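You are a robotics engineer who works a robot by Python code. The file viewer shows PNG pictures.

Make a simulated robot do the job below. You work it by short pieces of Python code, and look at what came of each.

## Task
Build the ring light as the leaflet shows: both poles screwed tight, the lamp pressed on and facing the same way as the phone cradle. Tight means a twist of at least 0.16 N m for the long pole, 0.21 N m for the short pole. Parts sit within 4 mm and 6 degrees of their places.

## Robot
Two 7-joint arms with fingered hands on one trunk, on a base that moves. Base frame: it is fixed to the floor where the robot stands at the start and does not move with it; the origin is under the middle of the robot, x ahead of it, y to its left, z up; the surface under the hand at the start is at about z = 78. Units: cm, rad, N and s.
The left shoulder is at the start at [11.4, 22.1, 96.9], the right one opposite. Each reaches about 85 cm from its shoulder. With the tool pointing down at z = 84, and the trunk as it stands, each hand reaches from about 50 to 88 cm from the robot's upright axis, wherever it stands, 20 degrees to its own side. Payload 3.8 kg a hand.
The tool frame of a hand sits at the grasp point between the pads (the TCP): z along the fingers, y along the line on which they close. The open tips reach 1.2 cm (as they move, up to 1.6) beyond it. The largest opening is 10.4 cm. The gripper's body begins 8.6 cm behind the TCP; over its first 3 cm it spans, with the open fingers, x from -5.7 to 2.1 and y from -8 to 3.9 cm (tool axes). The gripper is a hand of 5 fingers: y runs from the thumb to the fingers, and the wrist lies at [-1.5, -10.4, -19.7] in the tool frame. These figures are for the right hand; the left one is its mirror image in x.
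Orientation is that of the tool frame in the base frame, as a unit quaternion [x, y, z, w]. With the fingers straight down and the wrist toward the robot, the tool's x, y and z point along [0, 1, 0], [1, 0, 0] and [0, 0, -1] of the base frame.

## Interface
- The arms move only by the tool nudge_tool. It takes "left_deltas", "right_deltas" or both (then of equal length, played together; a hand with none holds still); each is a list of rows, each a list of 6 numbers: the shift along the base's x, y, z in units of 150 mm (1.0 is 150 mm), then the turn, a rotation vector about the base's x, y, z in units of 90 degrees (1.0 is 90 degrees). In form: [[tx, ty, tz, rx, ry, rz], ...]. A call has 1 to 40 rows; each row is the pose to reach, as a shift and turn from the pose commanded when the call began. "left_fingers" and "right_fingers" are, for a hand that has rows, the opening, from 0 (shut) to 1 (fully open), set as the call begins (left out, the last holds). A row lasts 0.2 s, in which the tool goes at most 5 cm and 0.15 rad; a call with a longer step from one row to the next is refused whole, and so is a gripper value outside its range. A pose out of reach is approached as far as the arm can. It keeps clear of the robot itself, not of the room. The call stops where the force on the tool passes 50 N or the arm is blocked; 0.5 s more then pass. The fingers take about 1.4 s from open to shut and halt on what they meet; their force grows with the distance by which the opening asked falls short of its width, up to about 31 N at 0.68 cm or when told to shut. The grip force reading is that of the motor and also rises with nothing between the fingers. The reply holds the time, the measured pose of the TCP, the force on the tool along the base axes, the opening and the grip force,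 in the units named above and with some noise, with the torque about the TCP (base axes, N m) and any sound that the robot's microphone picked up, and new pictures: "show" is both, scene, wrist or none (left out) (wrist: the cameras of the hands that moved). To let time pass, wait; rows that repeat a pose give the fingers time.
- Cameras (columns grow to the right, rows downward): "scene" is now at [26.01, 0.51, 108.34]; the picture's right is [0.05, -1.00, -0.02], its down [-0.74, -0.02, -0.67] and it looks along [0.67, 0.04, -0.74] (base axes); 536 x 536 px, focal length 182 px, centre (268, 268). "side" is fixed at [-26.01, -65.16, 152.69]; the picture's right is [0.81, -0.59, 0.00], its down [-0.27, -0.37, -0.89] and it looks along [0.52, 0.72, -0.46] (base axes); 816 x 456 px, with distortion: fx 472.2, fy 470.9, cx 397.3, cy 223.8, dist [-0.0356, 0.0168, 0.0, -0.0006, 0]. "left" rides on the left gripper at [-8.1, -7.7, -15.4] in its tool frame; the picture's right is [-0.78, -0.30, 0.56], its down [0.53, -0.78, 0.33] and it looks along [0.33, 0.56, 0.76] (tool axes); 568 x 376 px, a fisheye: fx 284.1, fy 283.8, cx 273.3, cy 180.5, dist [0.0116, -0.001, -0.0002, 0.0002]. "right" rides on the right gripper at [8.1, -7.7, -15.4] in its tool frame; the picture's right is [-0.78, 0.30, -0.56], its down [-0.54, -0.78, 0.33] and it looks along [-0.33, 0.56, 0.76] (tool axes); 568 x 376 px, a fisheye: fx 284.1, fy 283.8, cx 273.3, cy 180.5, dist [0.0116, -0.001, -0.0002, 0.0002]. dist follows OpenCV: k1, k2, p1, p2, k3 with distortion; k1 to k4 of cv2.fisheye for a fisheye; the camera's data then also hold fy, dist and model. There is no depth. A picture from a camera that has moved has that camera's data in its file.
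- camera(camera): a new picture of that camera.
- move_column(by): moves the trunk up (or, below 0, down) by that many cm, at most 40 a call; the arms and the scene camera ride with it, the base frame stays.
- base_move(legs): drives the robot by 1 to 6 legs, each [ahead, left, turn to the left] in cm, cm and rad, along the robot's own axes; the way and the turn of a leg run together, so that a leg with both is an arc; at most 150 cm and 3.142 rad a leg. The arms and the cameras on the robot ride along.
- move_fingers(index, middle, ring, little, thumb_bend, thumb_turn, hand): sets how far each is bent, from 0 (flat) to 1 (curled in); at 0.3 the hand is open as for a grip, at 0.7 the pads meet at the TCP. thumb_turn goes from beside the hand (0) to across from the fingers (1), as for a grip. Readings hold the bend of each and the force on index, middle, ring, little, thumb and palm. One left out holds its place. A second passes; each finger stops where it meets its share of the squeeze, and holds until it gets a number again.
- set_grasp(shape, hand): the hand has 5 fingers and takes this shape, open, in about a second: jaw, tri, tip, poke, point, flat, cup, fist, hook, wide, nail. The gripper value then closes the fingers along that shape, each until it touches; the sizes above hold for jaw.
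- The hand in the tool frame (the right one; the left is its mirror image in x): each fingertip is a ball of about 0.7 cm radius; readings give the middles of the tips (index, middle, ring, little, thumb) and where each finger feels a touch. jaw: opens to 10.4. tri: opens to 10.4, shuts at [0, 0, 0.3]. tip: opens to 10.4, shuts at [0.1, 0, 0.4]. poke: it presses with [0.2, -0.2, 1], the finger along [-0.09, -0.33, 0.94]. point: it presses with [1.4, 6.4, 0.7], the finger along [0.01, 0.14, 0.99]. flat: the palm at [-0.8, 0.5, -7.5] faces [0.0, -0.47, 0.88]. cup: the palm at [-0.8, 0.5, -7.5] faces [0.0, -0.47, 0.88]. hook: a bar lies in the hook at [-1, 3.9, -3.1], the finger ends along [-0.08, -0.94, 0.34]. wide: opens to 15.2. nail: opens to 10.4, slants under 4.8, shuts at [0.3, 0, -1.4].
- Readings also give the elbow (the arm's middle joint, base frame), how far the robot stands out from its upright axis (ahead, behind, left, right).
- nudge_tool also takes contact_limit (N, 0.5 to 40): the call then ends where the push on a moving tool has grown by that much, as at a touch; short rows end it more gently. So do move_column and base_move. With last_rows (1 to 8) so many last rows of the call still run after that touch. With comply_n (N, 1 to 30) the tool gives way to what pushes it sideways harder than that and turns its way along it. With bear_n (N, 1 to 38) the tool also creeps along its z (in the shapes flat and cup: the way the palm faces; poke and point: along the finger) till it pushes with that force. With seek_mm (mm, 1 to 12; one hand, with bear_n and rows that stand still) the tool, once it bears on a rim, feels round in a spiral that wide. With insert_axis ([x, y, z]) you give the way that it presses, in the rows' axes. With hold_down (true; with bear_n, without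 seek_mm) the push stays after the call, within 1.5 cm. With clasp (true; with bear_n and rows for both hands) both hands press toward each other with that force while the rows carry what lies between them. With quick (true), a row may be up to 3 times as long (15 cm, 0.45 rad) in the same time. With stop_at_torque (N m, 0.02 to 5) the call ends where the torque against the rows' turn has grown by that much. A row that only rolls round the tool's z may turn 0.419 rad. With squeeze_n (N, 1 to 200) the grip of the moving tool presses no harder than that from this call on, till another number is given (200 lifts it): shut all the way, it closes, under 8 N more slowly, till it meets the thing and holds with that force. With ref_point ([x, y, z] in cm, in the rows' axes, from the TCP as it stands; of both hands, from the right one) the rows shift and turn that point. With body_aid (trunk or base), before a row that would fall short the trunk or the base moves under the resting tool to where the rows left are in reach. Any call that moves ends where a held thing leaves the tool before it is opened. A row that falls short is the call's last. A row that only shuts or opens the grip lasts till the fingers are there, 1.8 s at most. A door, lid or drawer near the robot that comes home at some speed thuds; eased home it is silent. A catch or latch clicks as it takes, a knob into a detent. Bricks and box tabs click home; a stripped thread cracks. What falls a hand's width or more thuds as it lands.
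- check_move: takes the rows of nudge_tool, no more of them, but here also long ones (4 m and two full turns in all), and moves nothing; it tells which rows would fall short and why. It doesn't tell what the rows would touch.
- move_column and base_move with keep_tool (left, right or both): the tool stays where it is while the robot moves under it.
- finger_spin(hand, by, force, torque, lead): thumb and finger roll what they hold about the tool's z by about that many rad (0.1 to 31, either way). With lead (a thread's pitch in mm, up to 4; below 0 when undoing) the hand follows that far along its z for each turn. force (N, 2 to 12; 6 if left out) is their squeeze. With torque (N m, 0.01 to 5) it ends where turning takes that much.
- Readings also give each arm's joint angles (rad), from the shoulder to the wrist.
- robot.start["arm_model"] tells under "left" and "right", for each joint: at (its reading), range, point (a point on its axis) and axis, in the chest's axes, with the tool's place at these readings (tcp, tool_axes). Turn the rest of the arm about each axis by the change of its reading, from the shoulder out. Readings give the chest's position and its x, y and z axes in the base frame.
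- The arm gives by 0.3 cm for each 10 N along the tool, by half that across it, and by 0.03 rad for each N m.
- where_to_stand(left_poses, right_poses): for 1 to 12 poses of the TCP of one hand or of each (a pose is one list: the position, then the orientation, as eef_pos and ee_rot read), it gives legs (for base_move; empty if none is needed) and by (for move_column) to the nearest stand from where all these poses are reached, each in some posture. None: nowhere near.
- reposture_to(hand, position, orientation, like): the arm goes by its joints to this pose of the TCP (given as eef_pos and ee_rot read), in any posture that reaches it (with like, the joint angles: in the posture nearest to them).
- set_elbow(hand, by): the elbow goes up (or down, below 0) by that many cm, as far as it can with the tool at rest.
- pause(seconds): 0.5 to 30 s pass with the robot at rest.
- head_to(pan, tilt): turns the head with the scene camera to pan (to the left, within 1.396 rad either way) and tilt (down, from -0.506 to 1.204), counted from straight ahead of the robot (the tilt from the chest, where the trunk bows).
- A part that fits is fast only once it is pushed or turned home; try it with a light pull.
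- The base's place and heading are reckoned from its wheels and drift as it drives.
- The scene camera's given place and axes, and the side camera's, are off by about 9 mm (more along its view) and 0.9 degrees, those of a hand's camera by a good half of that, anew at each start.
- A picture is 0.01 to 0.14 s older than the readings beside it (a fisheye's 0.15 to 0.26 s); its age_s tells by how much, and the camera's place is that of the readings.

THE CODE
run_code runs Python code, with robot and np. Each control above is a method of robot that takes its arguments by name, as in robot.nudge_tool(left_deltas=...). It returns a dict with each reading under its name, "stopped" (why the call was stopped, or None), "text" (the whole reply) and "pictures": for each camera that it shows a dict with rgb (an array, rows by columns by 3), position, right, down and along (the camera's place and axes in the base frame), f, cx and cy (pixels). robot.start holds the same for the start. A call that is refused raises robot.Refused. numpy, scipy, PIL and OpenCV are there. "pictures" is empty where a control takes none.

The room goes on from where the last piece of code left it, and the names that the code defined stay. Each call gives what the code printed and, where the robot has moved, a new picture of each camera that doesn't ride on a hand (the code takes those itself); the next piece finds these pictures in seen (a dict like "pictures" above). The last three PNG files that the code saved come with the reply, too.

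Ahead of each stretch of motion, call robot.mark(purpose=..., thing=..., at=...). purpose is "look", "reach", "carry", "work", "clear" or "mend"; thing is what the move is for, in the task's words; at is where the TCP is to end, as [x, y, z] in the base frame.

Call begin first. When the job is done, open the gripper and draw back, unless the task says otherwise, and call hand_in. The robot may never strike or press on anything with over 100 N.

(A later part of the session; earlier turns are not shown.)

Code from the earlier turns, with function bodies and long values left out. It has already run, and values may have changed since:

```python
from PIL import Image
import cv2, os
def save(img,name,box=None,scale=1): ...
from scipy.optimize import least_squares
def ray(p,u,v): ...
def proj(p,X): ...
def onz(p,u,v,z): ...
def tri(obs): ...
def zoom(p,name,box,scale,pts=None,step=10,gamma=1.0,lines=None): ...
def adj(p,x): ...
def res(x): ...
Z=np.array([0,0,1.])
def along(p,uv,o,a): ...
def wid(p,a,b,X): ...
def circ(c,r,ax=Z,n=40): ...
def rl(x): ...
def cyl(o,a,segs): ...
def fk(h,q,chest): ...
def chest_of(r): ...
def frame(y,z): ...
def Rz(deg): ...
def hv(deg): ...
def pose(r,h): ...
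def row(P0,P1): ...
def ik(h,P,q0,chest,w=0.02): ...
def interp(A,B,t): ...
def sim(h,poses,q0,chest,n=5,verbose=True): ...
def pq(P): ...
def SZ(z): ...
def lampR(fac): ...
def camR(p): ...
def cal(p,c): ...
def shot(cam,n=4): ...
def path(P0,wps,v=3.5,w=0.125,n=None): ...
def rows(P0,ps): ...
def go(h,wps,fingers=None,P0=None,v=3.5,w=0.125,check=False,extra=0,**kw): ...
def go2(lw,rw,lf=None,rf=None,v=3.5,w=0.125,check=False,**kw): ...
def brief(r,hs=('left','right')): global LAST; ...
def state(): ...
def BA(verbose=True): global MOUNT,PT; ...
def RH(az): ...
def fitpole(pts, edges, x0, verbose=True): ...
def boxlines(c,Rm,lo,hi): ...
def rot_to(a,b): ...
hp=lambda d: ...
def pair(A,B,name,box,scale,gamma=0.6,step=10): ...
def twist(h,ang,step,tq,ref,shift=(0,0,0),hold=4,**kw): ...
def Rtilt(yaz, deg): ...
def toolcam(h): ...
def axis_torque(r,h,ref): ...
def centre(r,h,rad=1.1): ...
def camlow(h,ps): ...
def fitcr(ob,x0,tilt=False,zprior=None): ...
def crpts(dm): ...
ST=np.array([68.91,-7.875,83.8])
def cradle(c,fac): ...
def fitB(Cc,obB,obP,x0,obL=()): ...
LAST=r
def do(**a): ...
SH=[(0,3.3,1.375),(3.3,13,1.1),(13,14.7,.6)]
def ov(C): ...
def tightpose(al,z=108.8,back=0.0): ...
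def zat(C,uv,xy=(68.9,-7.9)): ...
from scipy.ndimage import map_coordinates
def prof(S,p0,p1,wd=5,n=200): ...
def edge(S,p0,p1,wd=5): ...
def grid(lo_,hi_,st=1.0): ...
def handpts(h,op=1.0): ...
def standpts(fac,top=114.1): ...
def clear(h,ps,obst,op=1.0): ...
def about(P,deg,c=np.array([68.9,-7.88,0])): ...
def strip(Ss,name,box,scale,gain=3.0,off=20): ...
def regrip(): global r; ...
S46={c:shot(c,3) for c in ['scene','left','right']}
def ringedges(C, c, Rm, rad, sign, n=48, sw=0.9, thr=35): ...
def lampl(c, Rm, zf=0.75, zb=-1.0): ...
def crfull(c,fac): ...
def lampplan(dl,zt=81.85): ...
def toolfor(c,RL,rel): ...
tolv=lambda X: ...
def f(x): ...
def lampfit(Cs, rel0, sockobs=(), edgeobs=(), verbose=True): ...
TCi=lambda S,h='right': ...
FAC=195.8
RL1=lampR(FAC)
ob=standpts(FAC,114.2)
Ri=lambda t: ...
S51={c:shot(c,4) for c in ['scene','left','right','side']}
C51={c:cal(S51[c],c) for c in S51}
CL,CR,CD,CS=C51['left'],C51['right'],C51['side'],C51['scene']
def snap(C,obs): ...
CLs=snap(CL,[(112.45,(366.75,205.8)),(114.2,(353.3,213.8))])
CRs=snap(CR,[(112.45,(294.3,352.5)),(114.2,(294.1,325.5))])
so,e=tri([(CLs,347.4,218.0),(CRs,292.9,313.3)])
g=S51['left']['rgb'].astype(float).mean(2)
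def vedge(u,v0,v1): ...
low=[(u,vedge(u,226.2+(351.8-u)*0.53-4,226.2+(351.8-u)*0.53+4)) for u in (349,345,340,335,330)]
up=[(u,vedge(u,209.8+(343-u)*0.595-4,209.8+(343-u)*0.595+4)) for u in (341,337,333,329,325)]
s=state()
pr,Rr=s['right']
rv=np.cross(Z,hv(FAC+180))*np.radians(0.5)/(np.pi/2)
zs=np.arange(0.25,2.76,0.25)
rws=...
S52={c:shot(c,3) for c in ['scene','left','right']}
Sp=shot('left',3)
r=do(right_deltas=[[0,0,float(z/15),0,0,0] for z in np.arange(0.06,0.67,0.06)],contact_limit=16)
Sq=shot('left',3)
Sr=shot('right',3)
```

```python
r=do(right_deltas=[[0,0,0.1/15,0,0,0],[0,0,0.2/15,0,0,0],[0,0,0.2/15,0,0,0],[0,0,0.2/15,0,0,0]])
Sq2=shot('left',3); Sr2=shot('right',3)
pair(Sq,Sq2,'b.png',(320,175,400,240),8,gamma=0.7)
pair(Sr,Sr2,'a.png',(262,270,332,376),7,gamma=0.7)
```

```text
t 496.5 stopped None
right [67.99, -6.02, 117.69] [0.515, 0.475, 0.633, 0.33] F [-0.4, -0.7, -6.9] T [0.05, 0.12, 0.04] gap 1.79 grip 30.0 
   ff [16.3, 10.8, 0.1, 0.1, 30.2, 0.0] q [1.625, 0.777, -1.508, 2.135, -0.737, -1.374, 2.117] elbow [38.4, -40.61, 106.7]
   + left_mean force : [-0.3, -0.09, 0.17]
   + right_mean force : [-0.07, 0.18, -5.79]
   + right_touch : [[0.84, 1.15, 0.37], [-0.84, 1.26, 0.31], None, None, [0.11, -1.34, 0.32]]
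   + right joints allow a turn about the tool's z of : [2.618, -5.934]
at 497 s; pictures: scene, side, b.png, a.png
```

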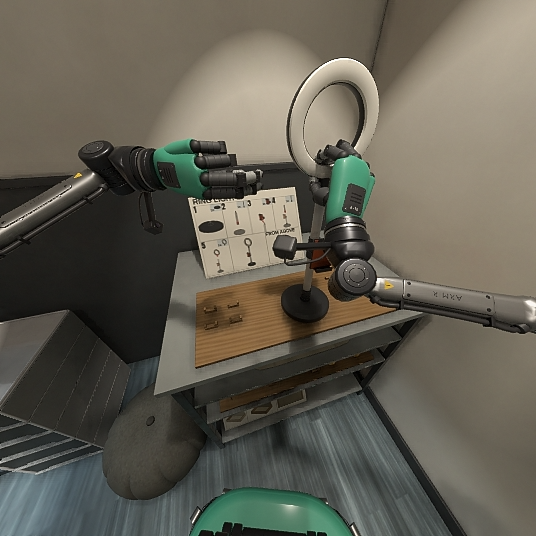

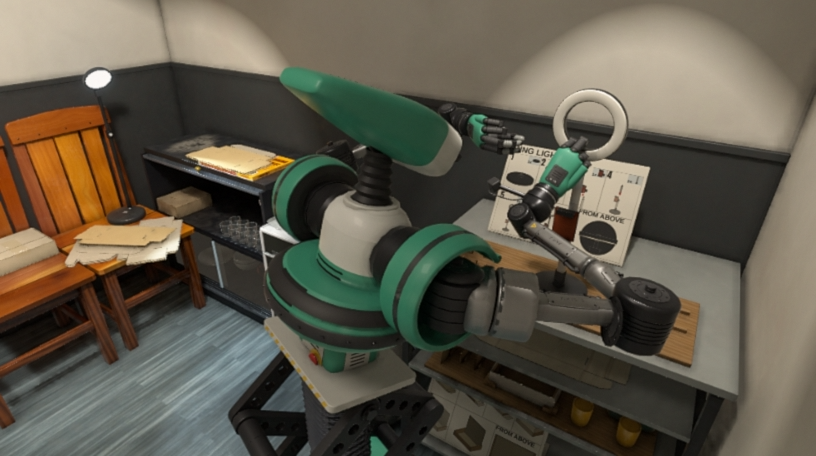

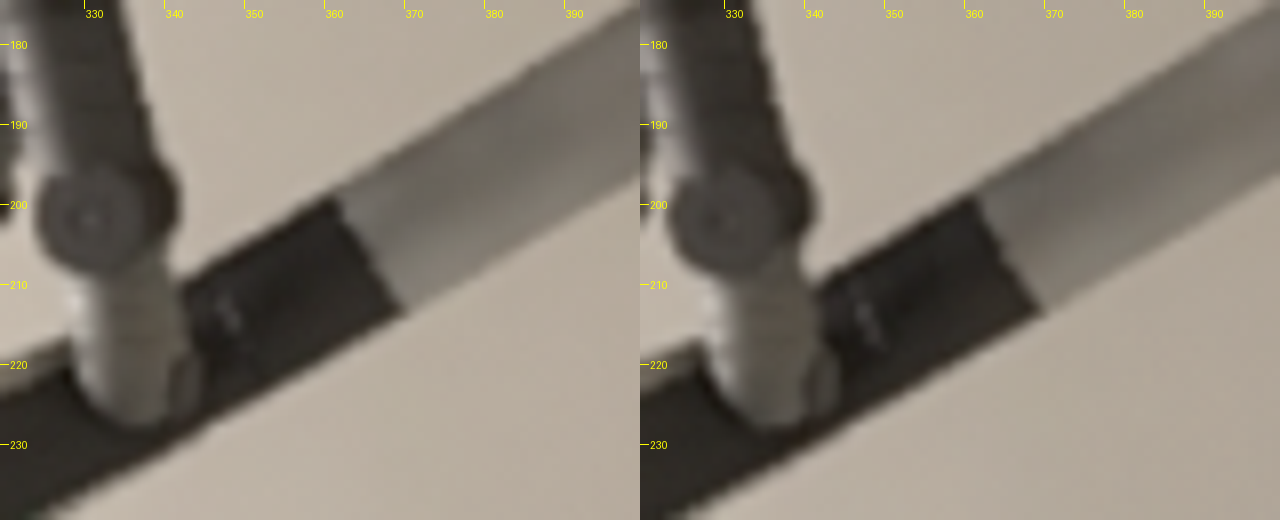

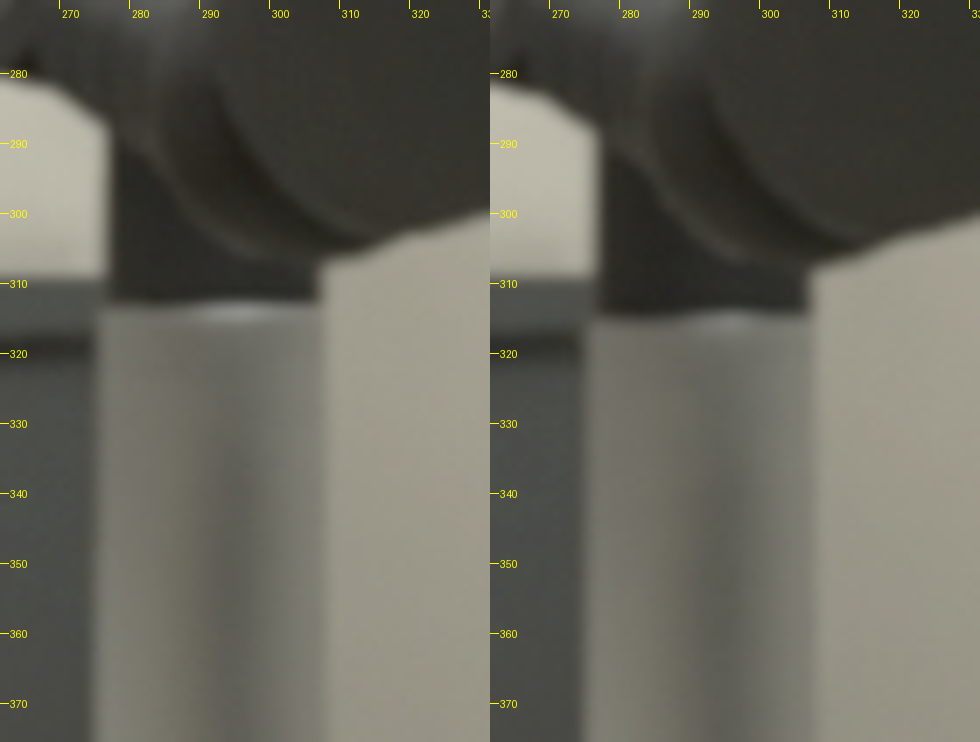

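```python
S53={c:shot(c,4) for c in ['scene','left','side']}; C53={c:cal(S53[c],c) for c in S53}
CLs=snap(C53['left'],[(112.45,(365.7,206.3))])
zoom(S53['left'],'a.png',(240,195,380,285),7.5,gamma=0.5,step=10,lines=[proj(CLs,l) for l in lampl(SZ(123.75),lampR(FAC),0.8,-0.8)])
zoom(S53['left'],'b.png',(375,75,490,180),8,gamma=0.5,step=10,lines=[proj(CLs,l) for l in crfull(SZ(99.45),FAC)])
zoom(S53['scene'],'c.png',(275,45,390,190),6,gamma=0.8,step=20,lines=[proj(C53['scene'],l) for l in lampl(SZ(123.75),lampR(FAC),0.8,-0.8)])
```

```text
shift [ 0.253  0.048 -0.085]
at 497 s; pictures: a.png, b.png, c.png
```

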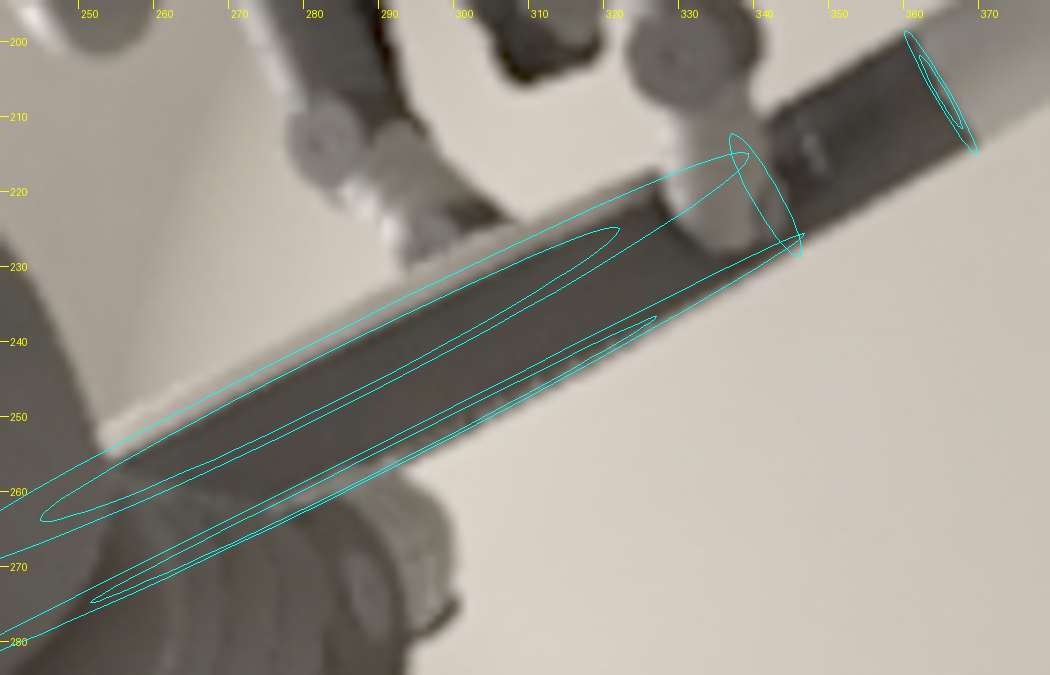

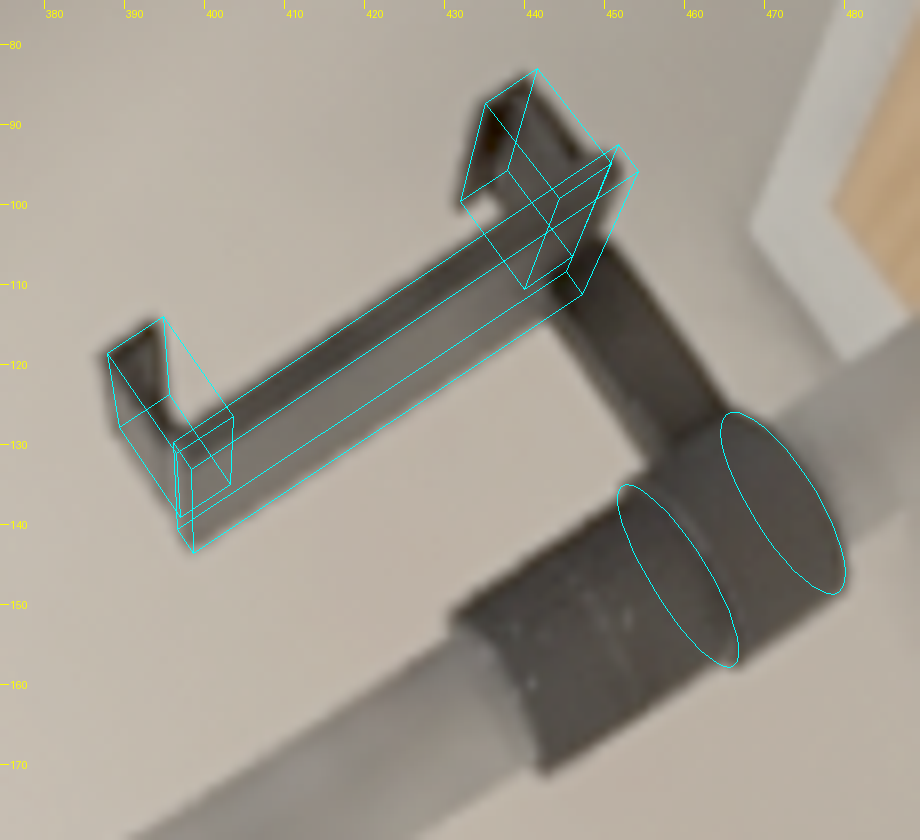

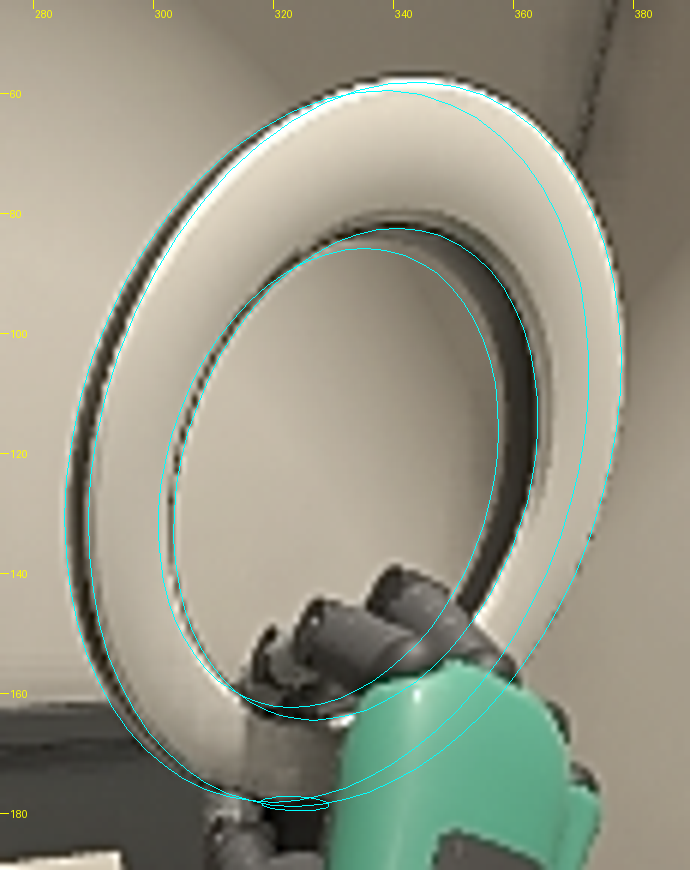

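```python
s=state(); pr,Rr=s['right']; pl,Rl=s['left']
p0=pr+[0,0,-0.27]; f_=hv(FAC)
rps=[(pr+[0,0,-0.2],Rr),(p0,Rr),(p0,Rr)]+path((p0,Rr),[(p0+3*f_,Rr),(p0+6*f_+[0,-3,0.5],Rr),(p0+7.5*f_+[0,-13,1],Rr)],2.4,0.1,n=11)
lps=[(pl,Rl)]*4+path((pl,Rl),[(pl+[-3,6.5,0],Rl)],2,0.1,n=10)
Lw=np.concatenate(lampl(SZ(123.75),lampR(FAC),0.95,-0.8))
print([c[0] for c in clear('right',rps,np.concatenate([ob,Lw]),4.7)])
robot.mark(purpose='clear',thing='lamp',at=[float(x) for x in rps[-1][0]])
r=do(right_deltas=rows(s['right'],rps),left_deltas=rows(s['left'],lps),right_fingers=0.48)
S54={c:shot(c,4) for c in ['scene','left','right','side']}; C54={c:cal(S54[c],c) for c in S54}
full=lampl(SZ(123.75),lampR(FAC),0.8,-0.8)+crfull(SZ(99.45),FAC)+cyl(SZ(99.45),Z,SH[:2])+[circ(SZ(78.9),7.5)]
zoom(S54['scene'],'a.png',(250,45,410,335),3.5,gamma=0.8,step=20,lines=[proj(C54['scene'],l) for l in full])
zoom(S54['left'],'b.png',(180,40,568,340),3,gamma=0.6,step=20,lines=[proj(C54['left'],l) for l in full])
zoom(S54['right'],'c.png',(0,0,568,376),2,gamma=0.7,step=40)
```

```text
[0.2, 0.2, 0.2, 0.3, 0.3, 2.1, 3.7, 5.1, 6.1, 7.2, 8.1, 8.9, 9.4, 9.6]
t 499.8 stopped None
left [60.41, 13.07, 117.4] [0.629, -0.331, 0.619, 0.335] F [0.1, -0.5, 0.4] T [0.03, 0.02, 0.05] gap 5.23 grip 0.0 
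   ff [0.0, 0.0, 0.1, 0.0, 0.1, 0.1] q [1.508, 1.157, -0.991, 1.712, -0.229, 1.143, 0.403] elbow [29.85, 47.85, 107.78]
right [60.75, -21.04, 118.57] [0.514, 0.474, 0.634, 0.331] F [0.1, -0.1, -0.4] T [-0.03, -0.02, 0.01] gap 5.02 grip 0.0 
   ff [0.1, 0.1, 0.0, 0.0, 0.0, 0.0] q [1.541, 1.454, -1.429, 2.487, -0.794, -1.154, 2.368] elbow [22.08, -50.5, 109.03]
   + left joints allow a turn about the tool's z of : [3.142, -2.618]
   + right joints allow a turn about the tool's z of : [0.175, -1.396]
at 500 s; pictures: scene, side, a.png, b.png, c.png
```

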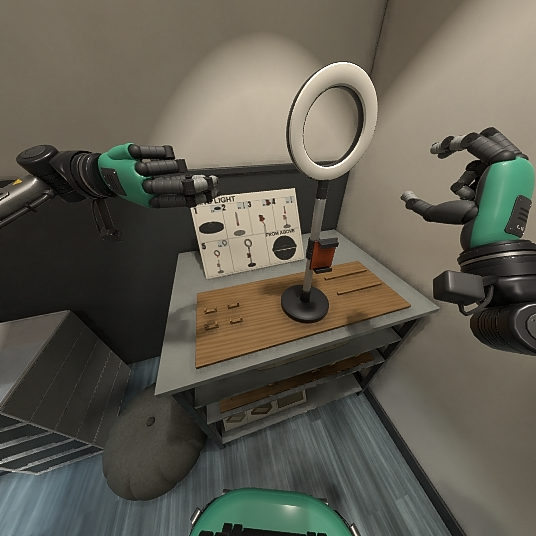

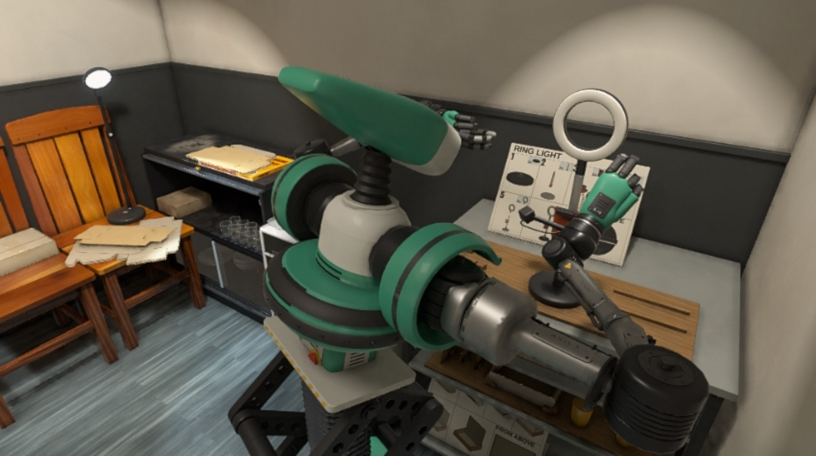

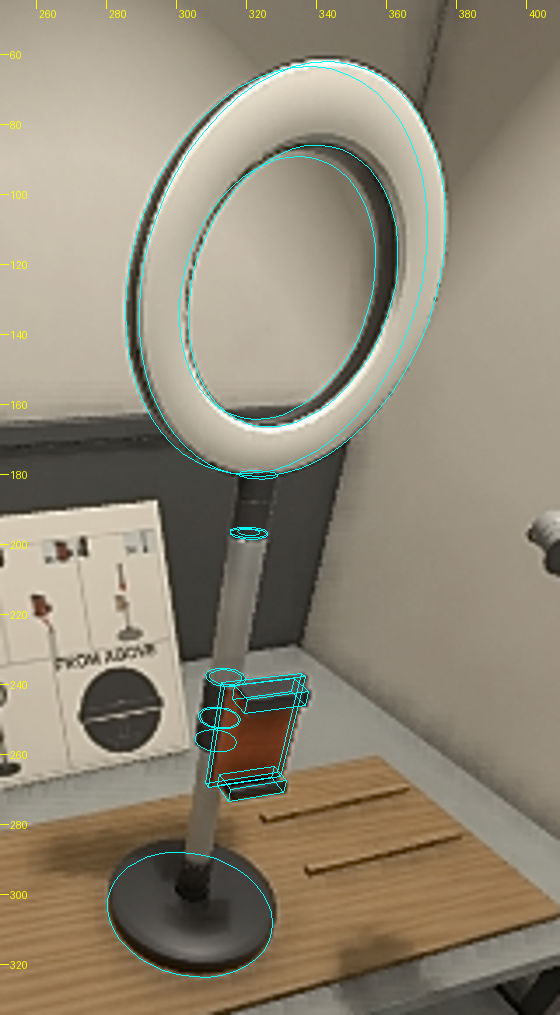

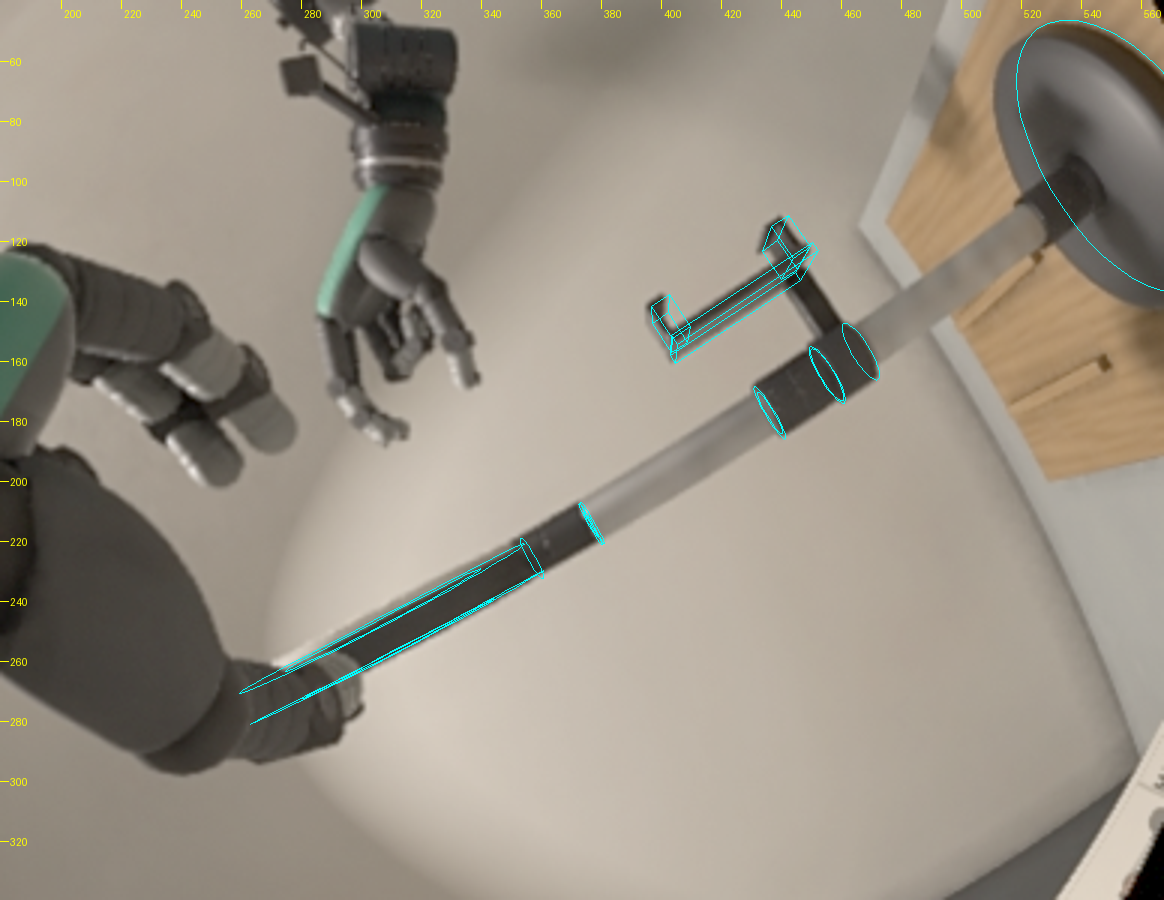

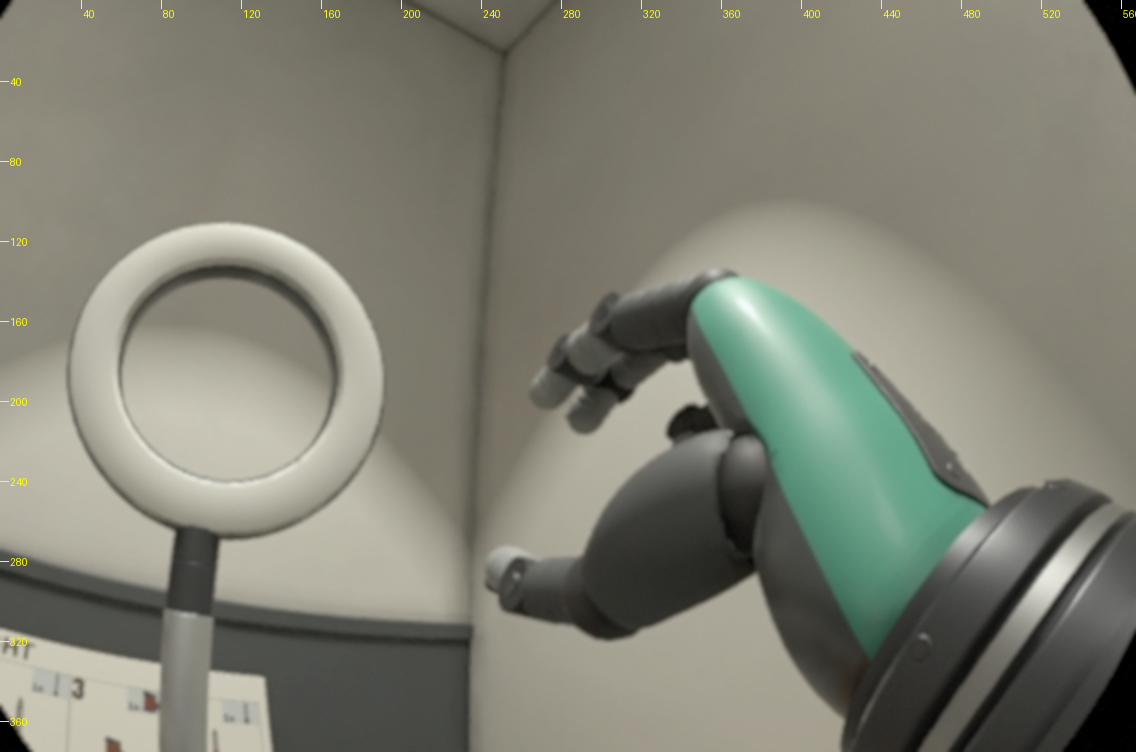

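```python
zoom(S54['scene'],'a.png',(185,182,310,285),8,gamma=1.0,step=20)
zoom(S46['right'],'b.png',(290,50,400,150),8,gamma=0.7,step=20)
CLs=snap(C54['left'],[(112.45,(377,213.7))])
ims=[]
for fac in (FAC-4,FAC,FAC+4):
    zoom(S54['left'],'t1.png',(265,95,470,290),2.6,gamma=0.5,step=40,lines=[proj(CLs,l) for l in lampl(SZ(123.75),lampR(fac),0.9,-0.8)[:4]+crfull(SZ(99.45),fac)[2:14]]); ims.append(Image.open('t1.png').copy())
os.remove('t1.png'); im=Image.new('RGB',(3*ims[0].width,ims[0].height))
for i,k in enumerate(ims): im.paste(k,(i*k.width,0))
im.save('c.png')
```

```text
shift [0.024 0.007 0.007]
at 500 s; pictures: a.png, b.png, c.png
```

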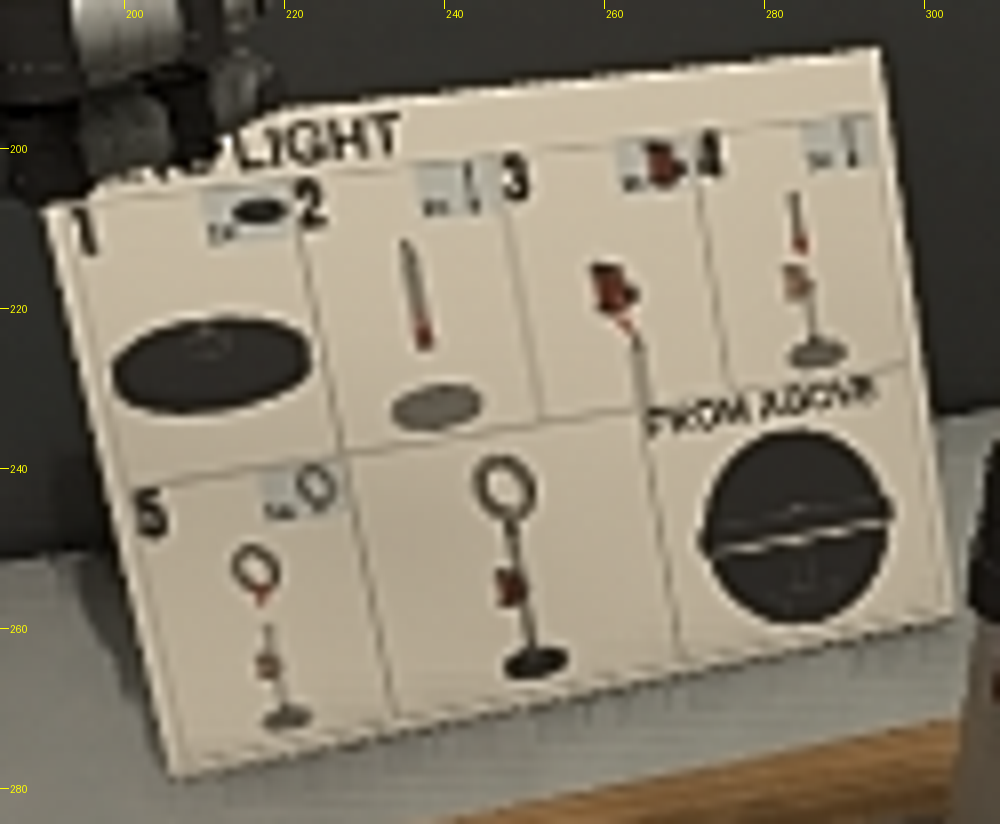

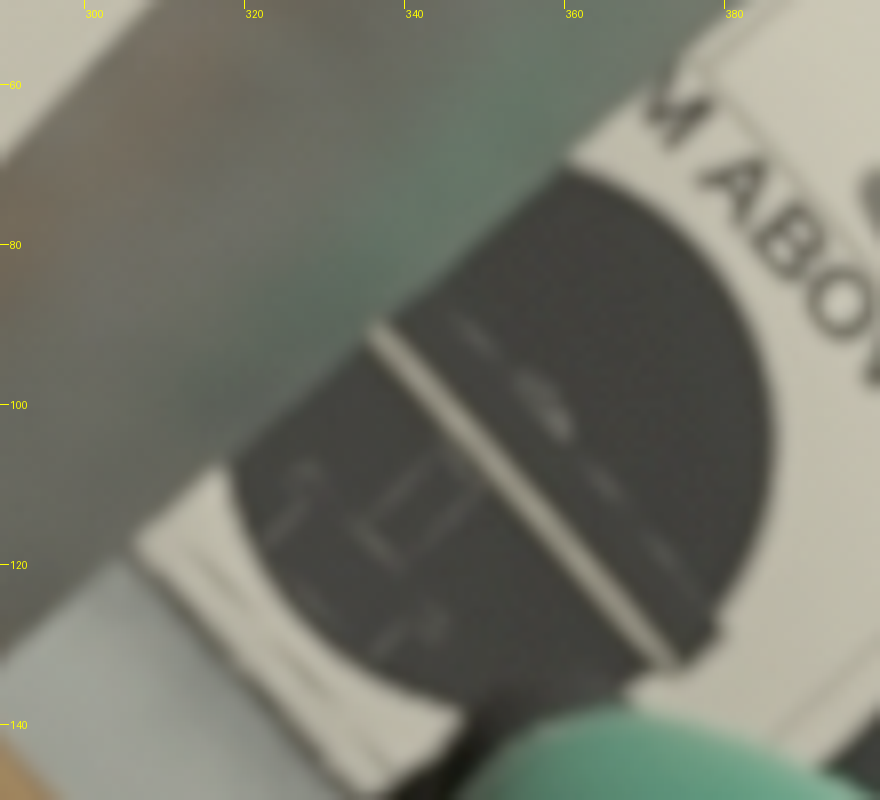

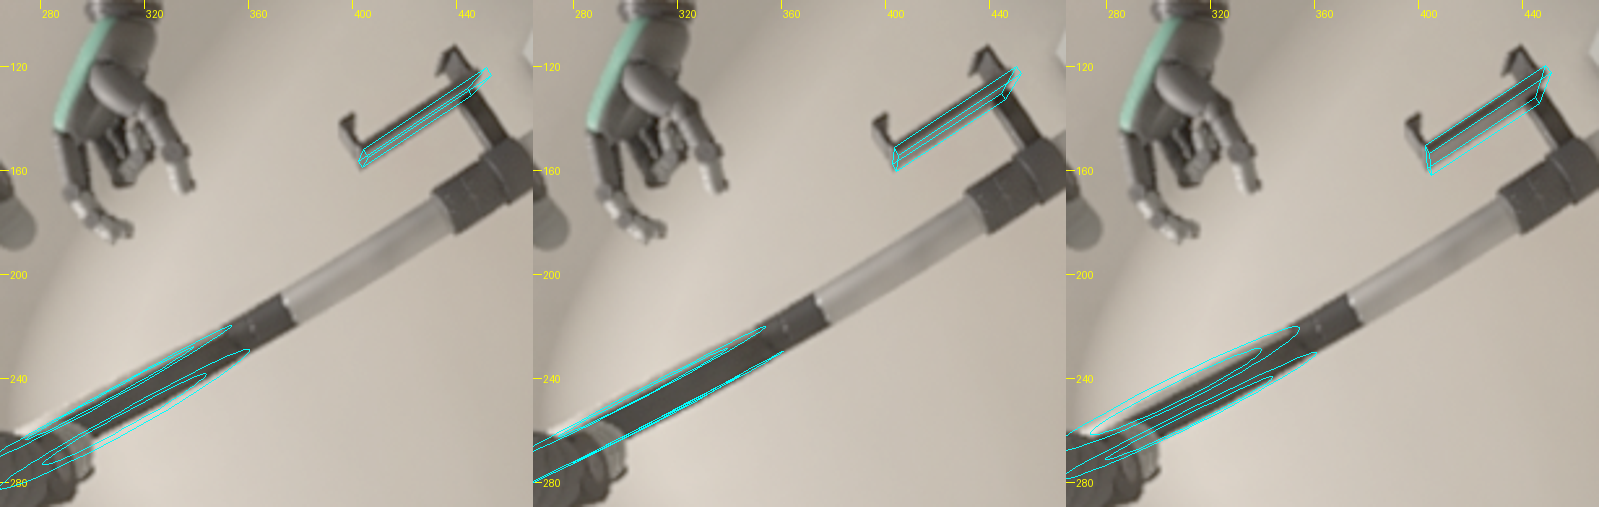

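Request:
hand_in()

```text
Handed in.
```

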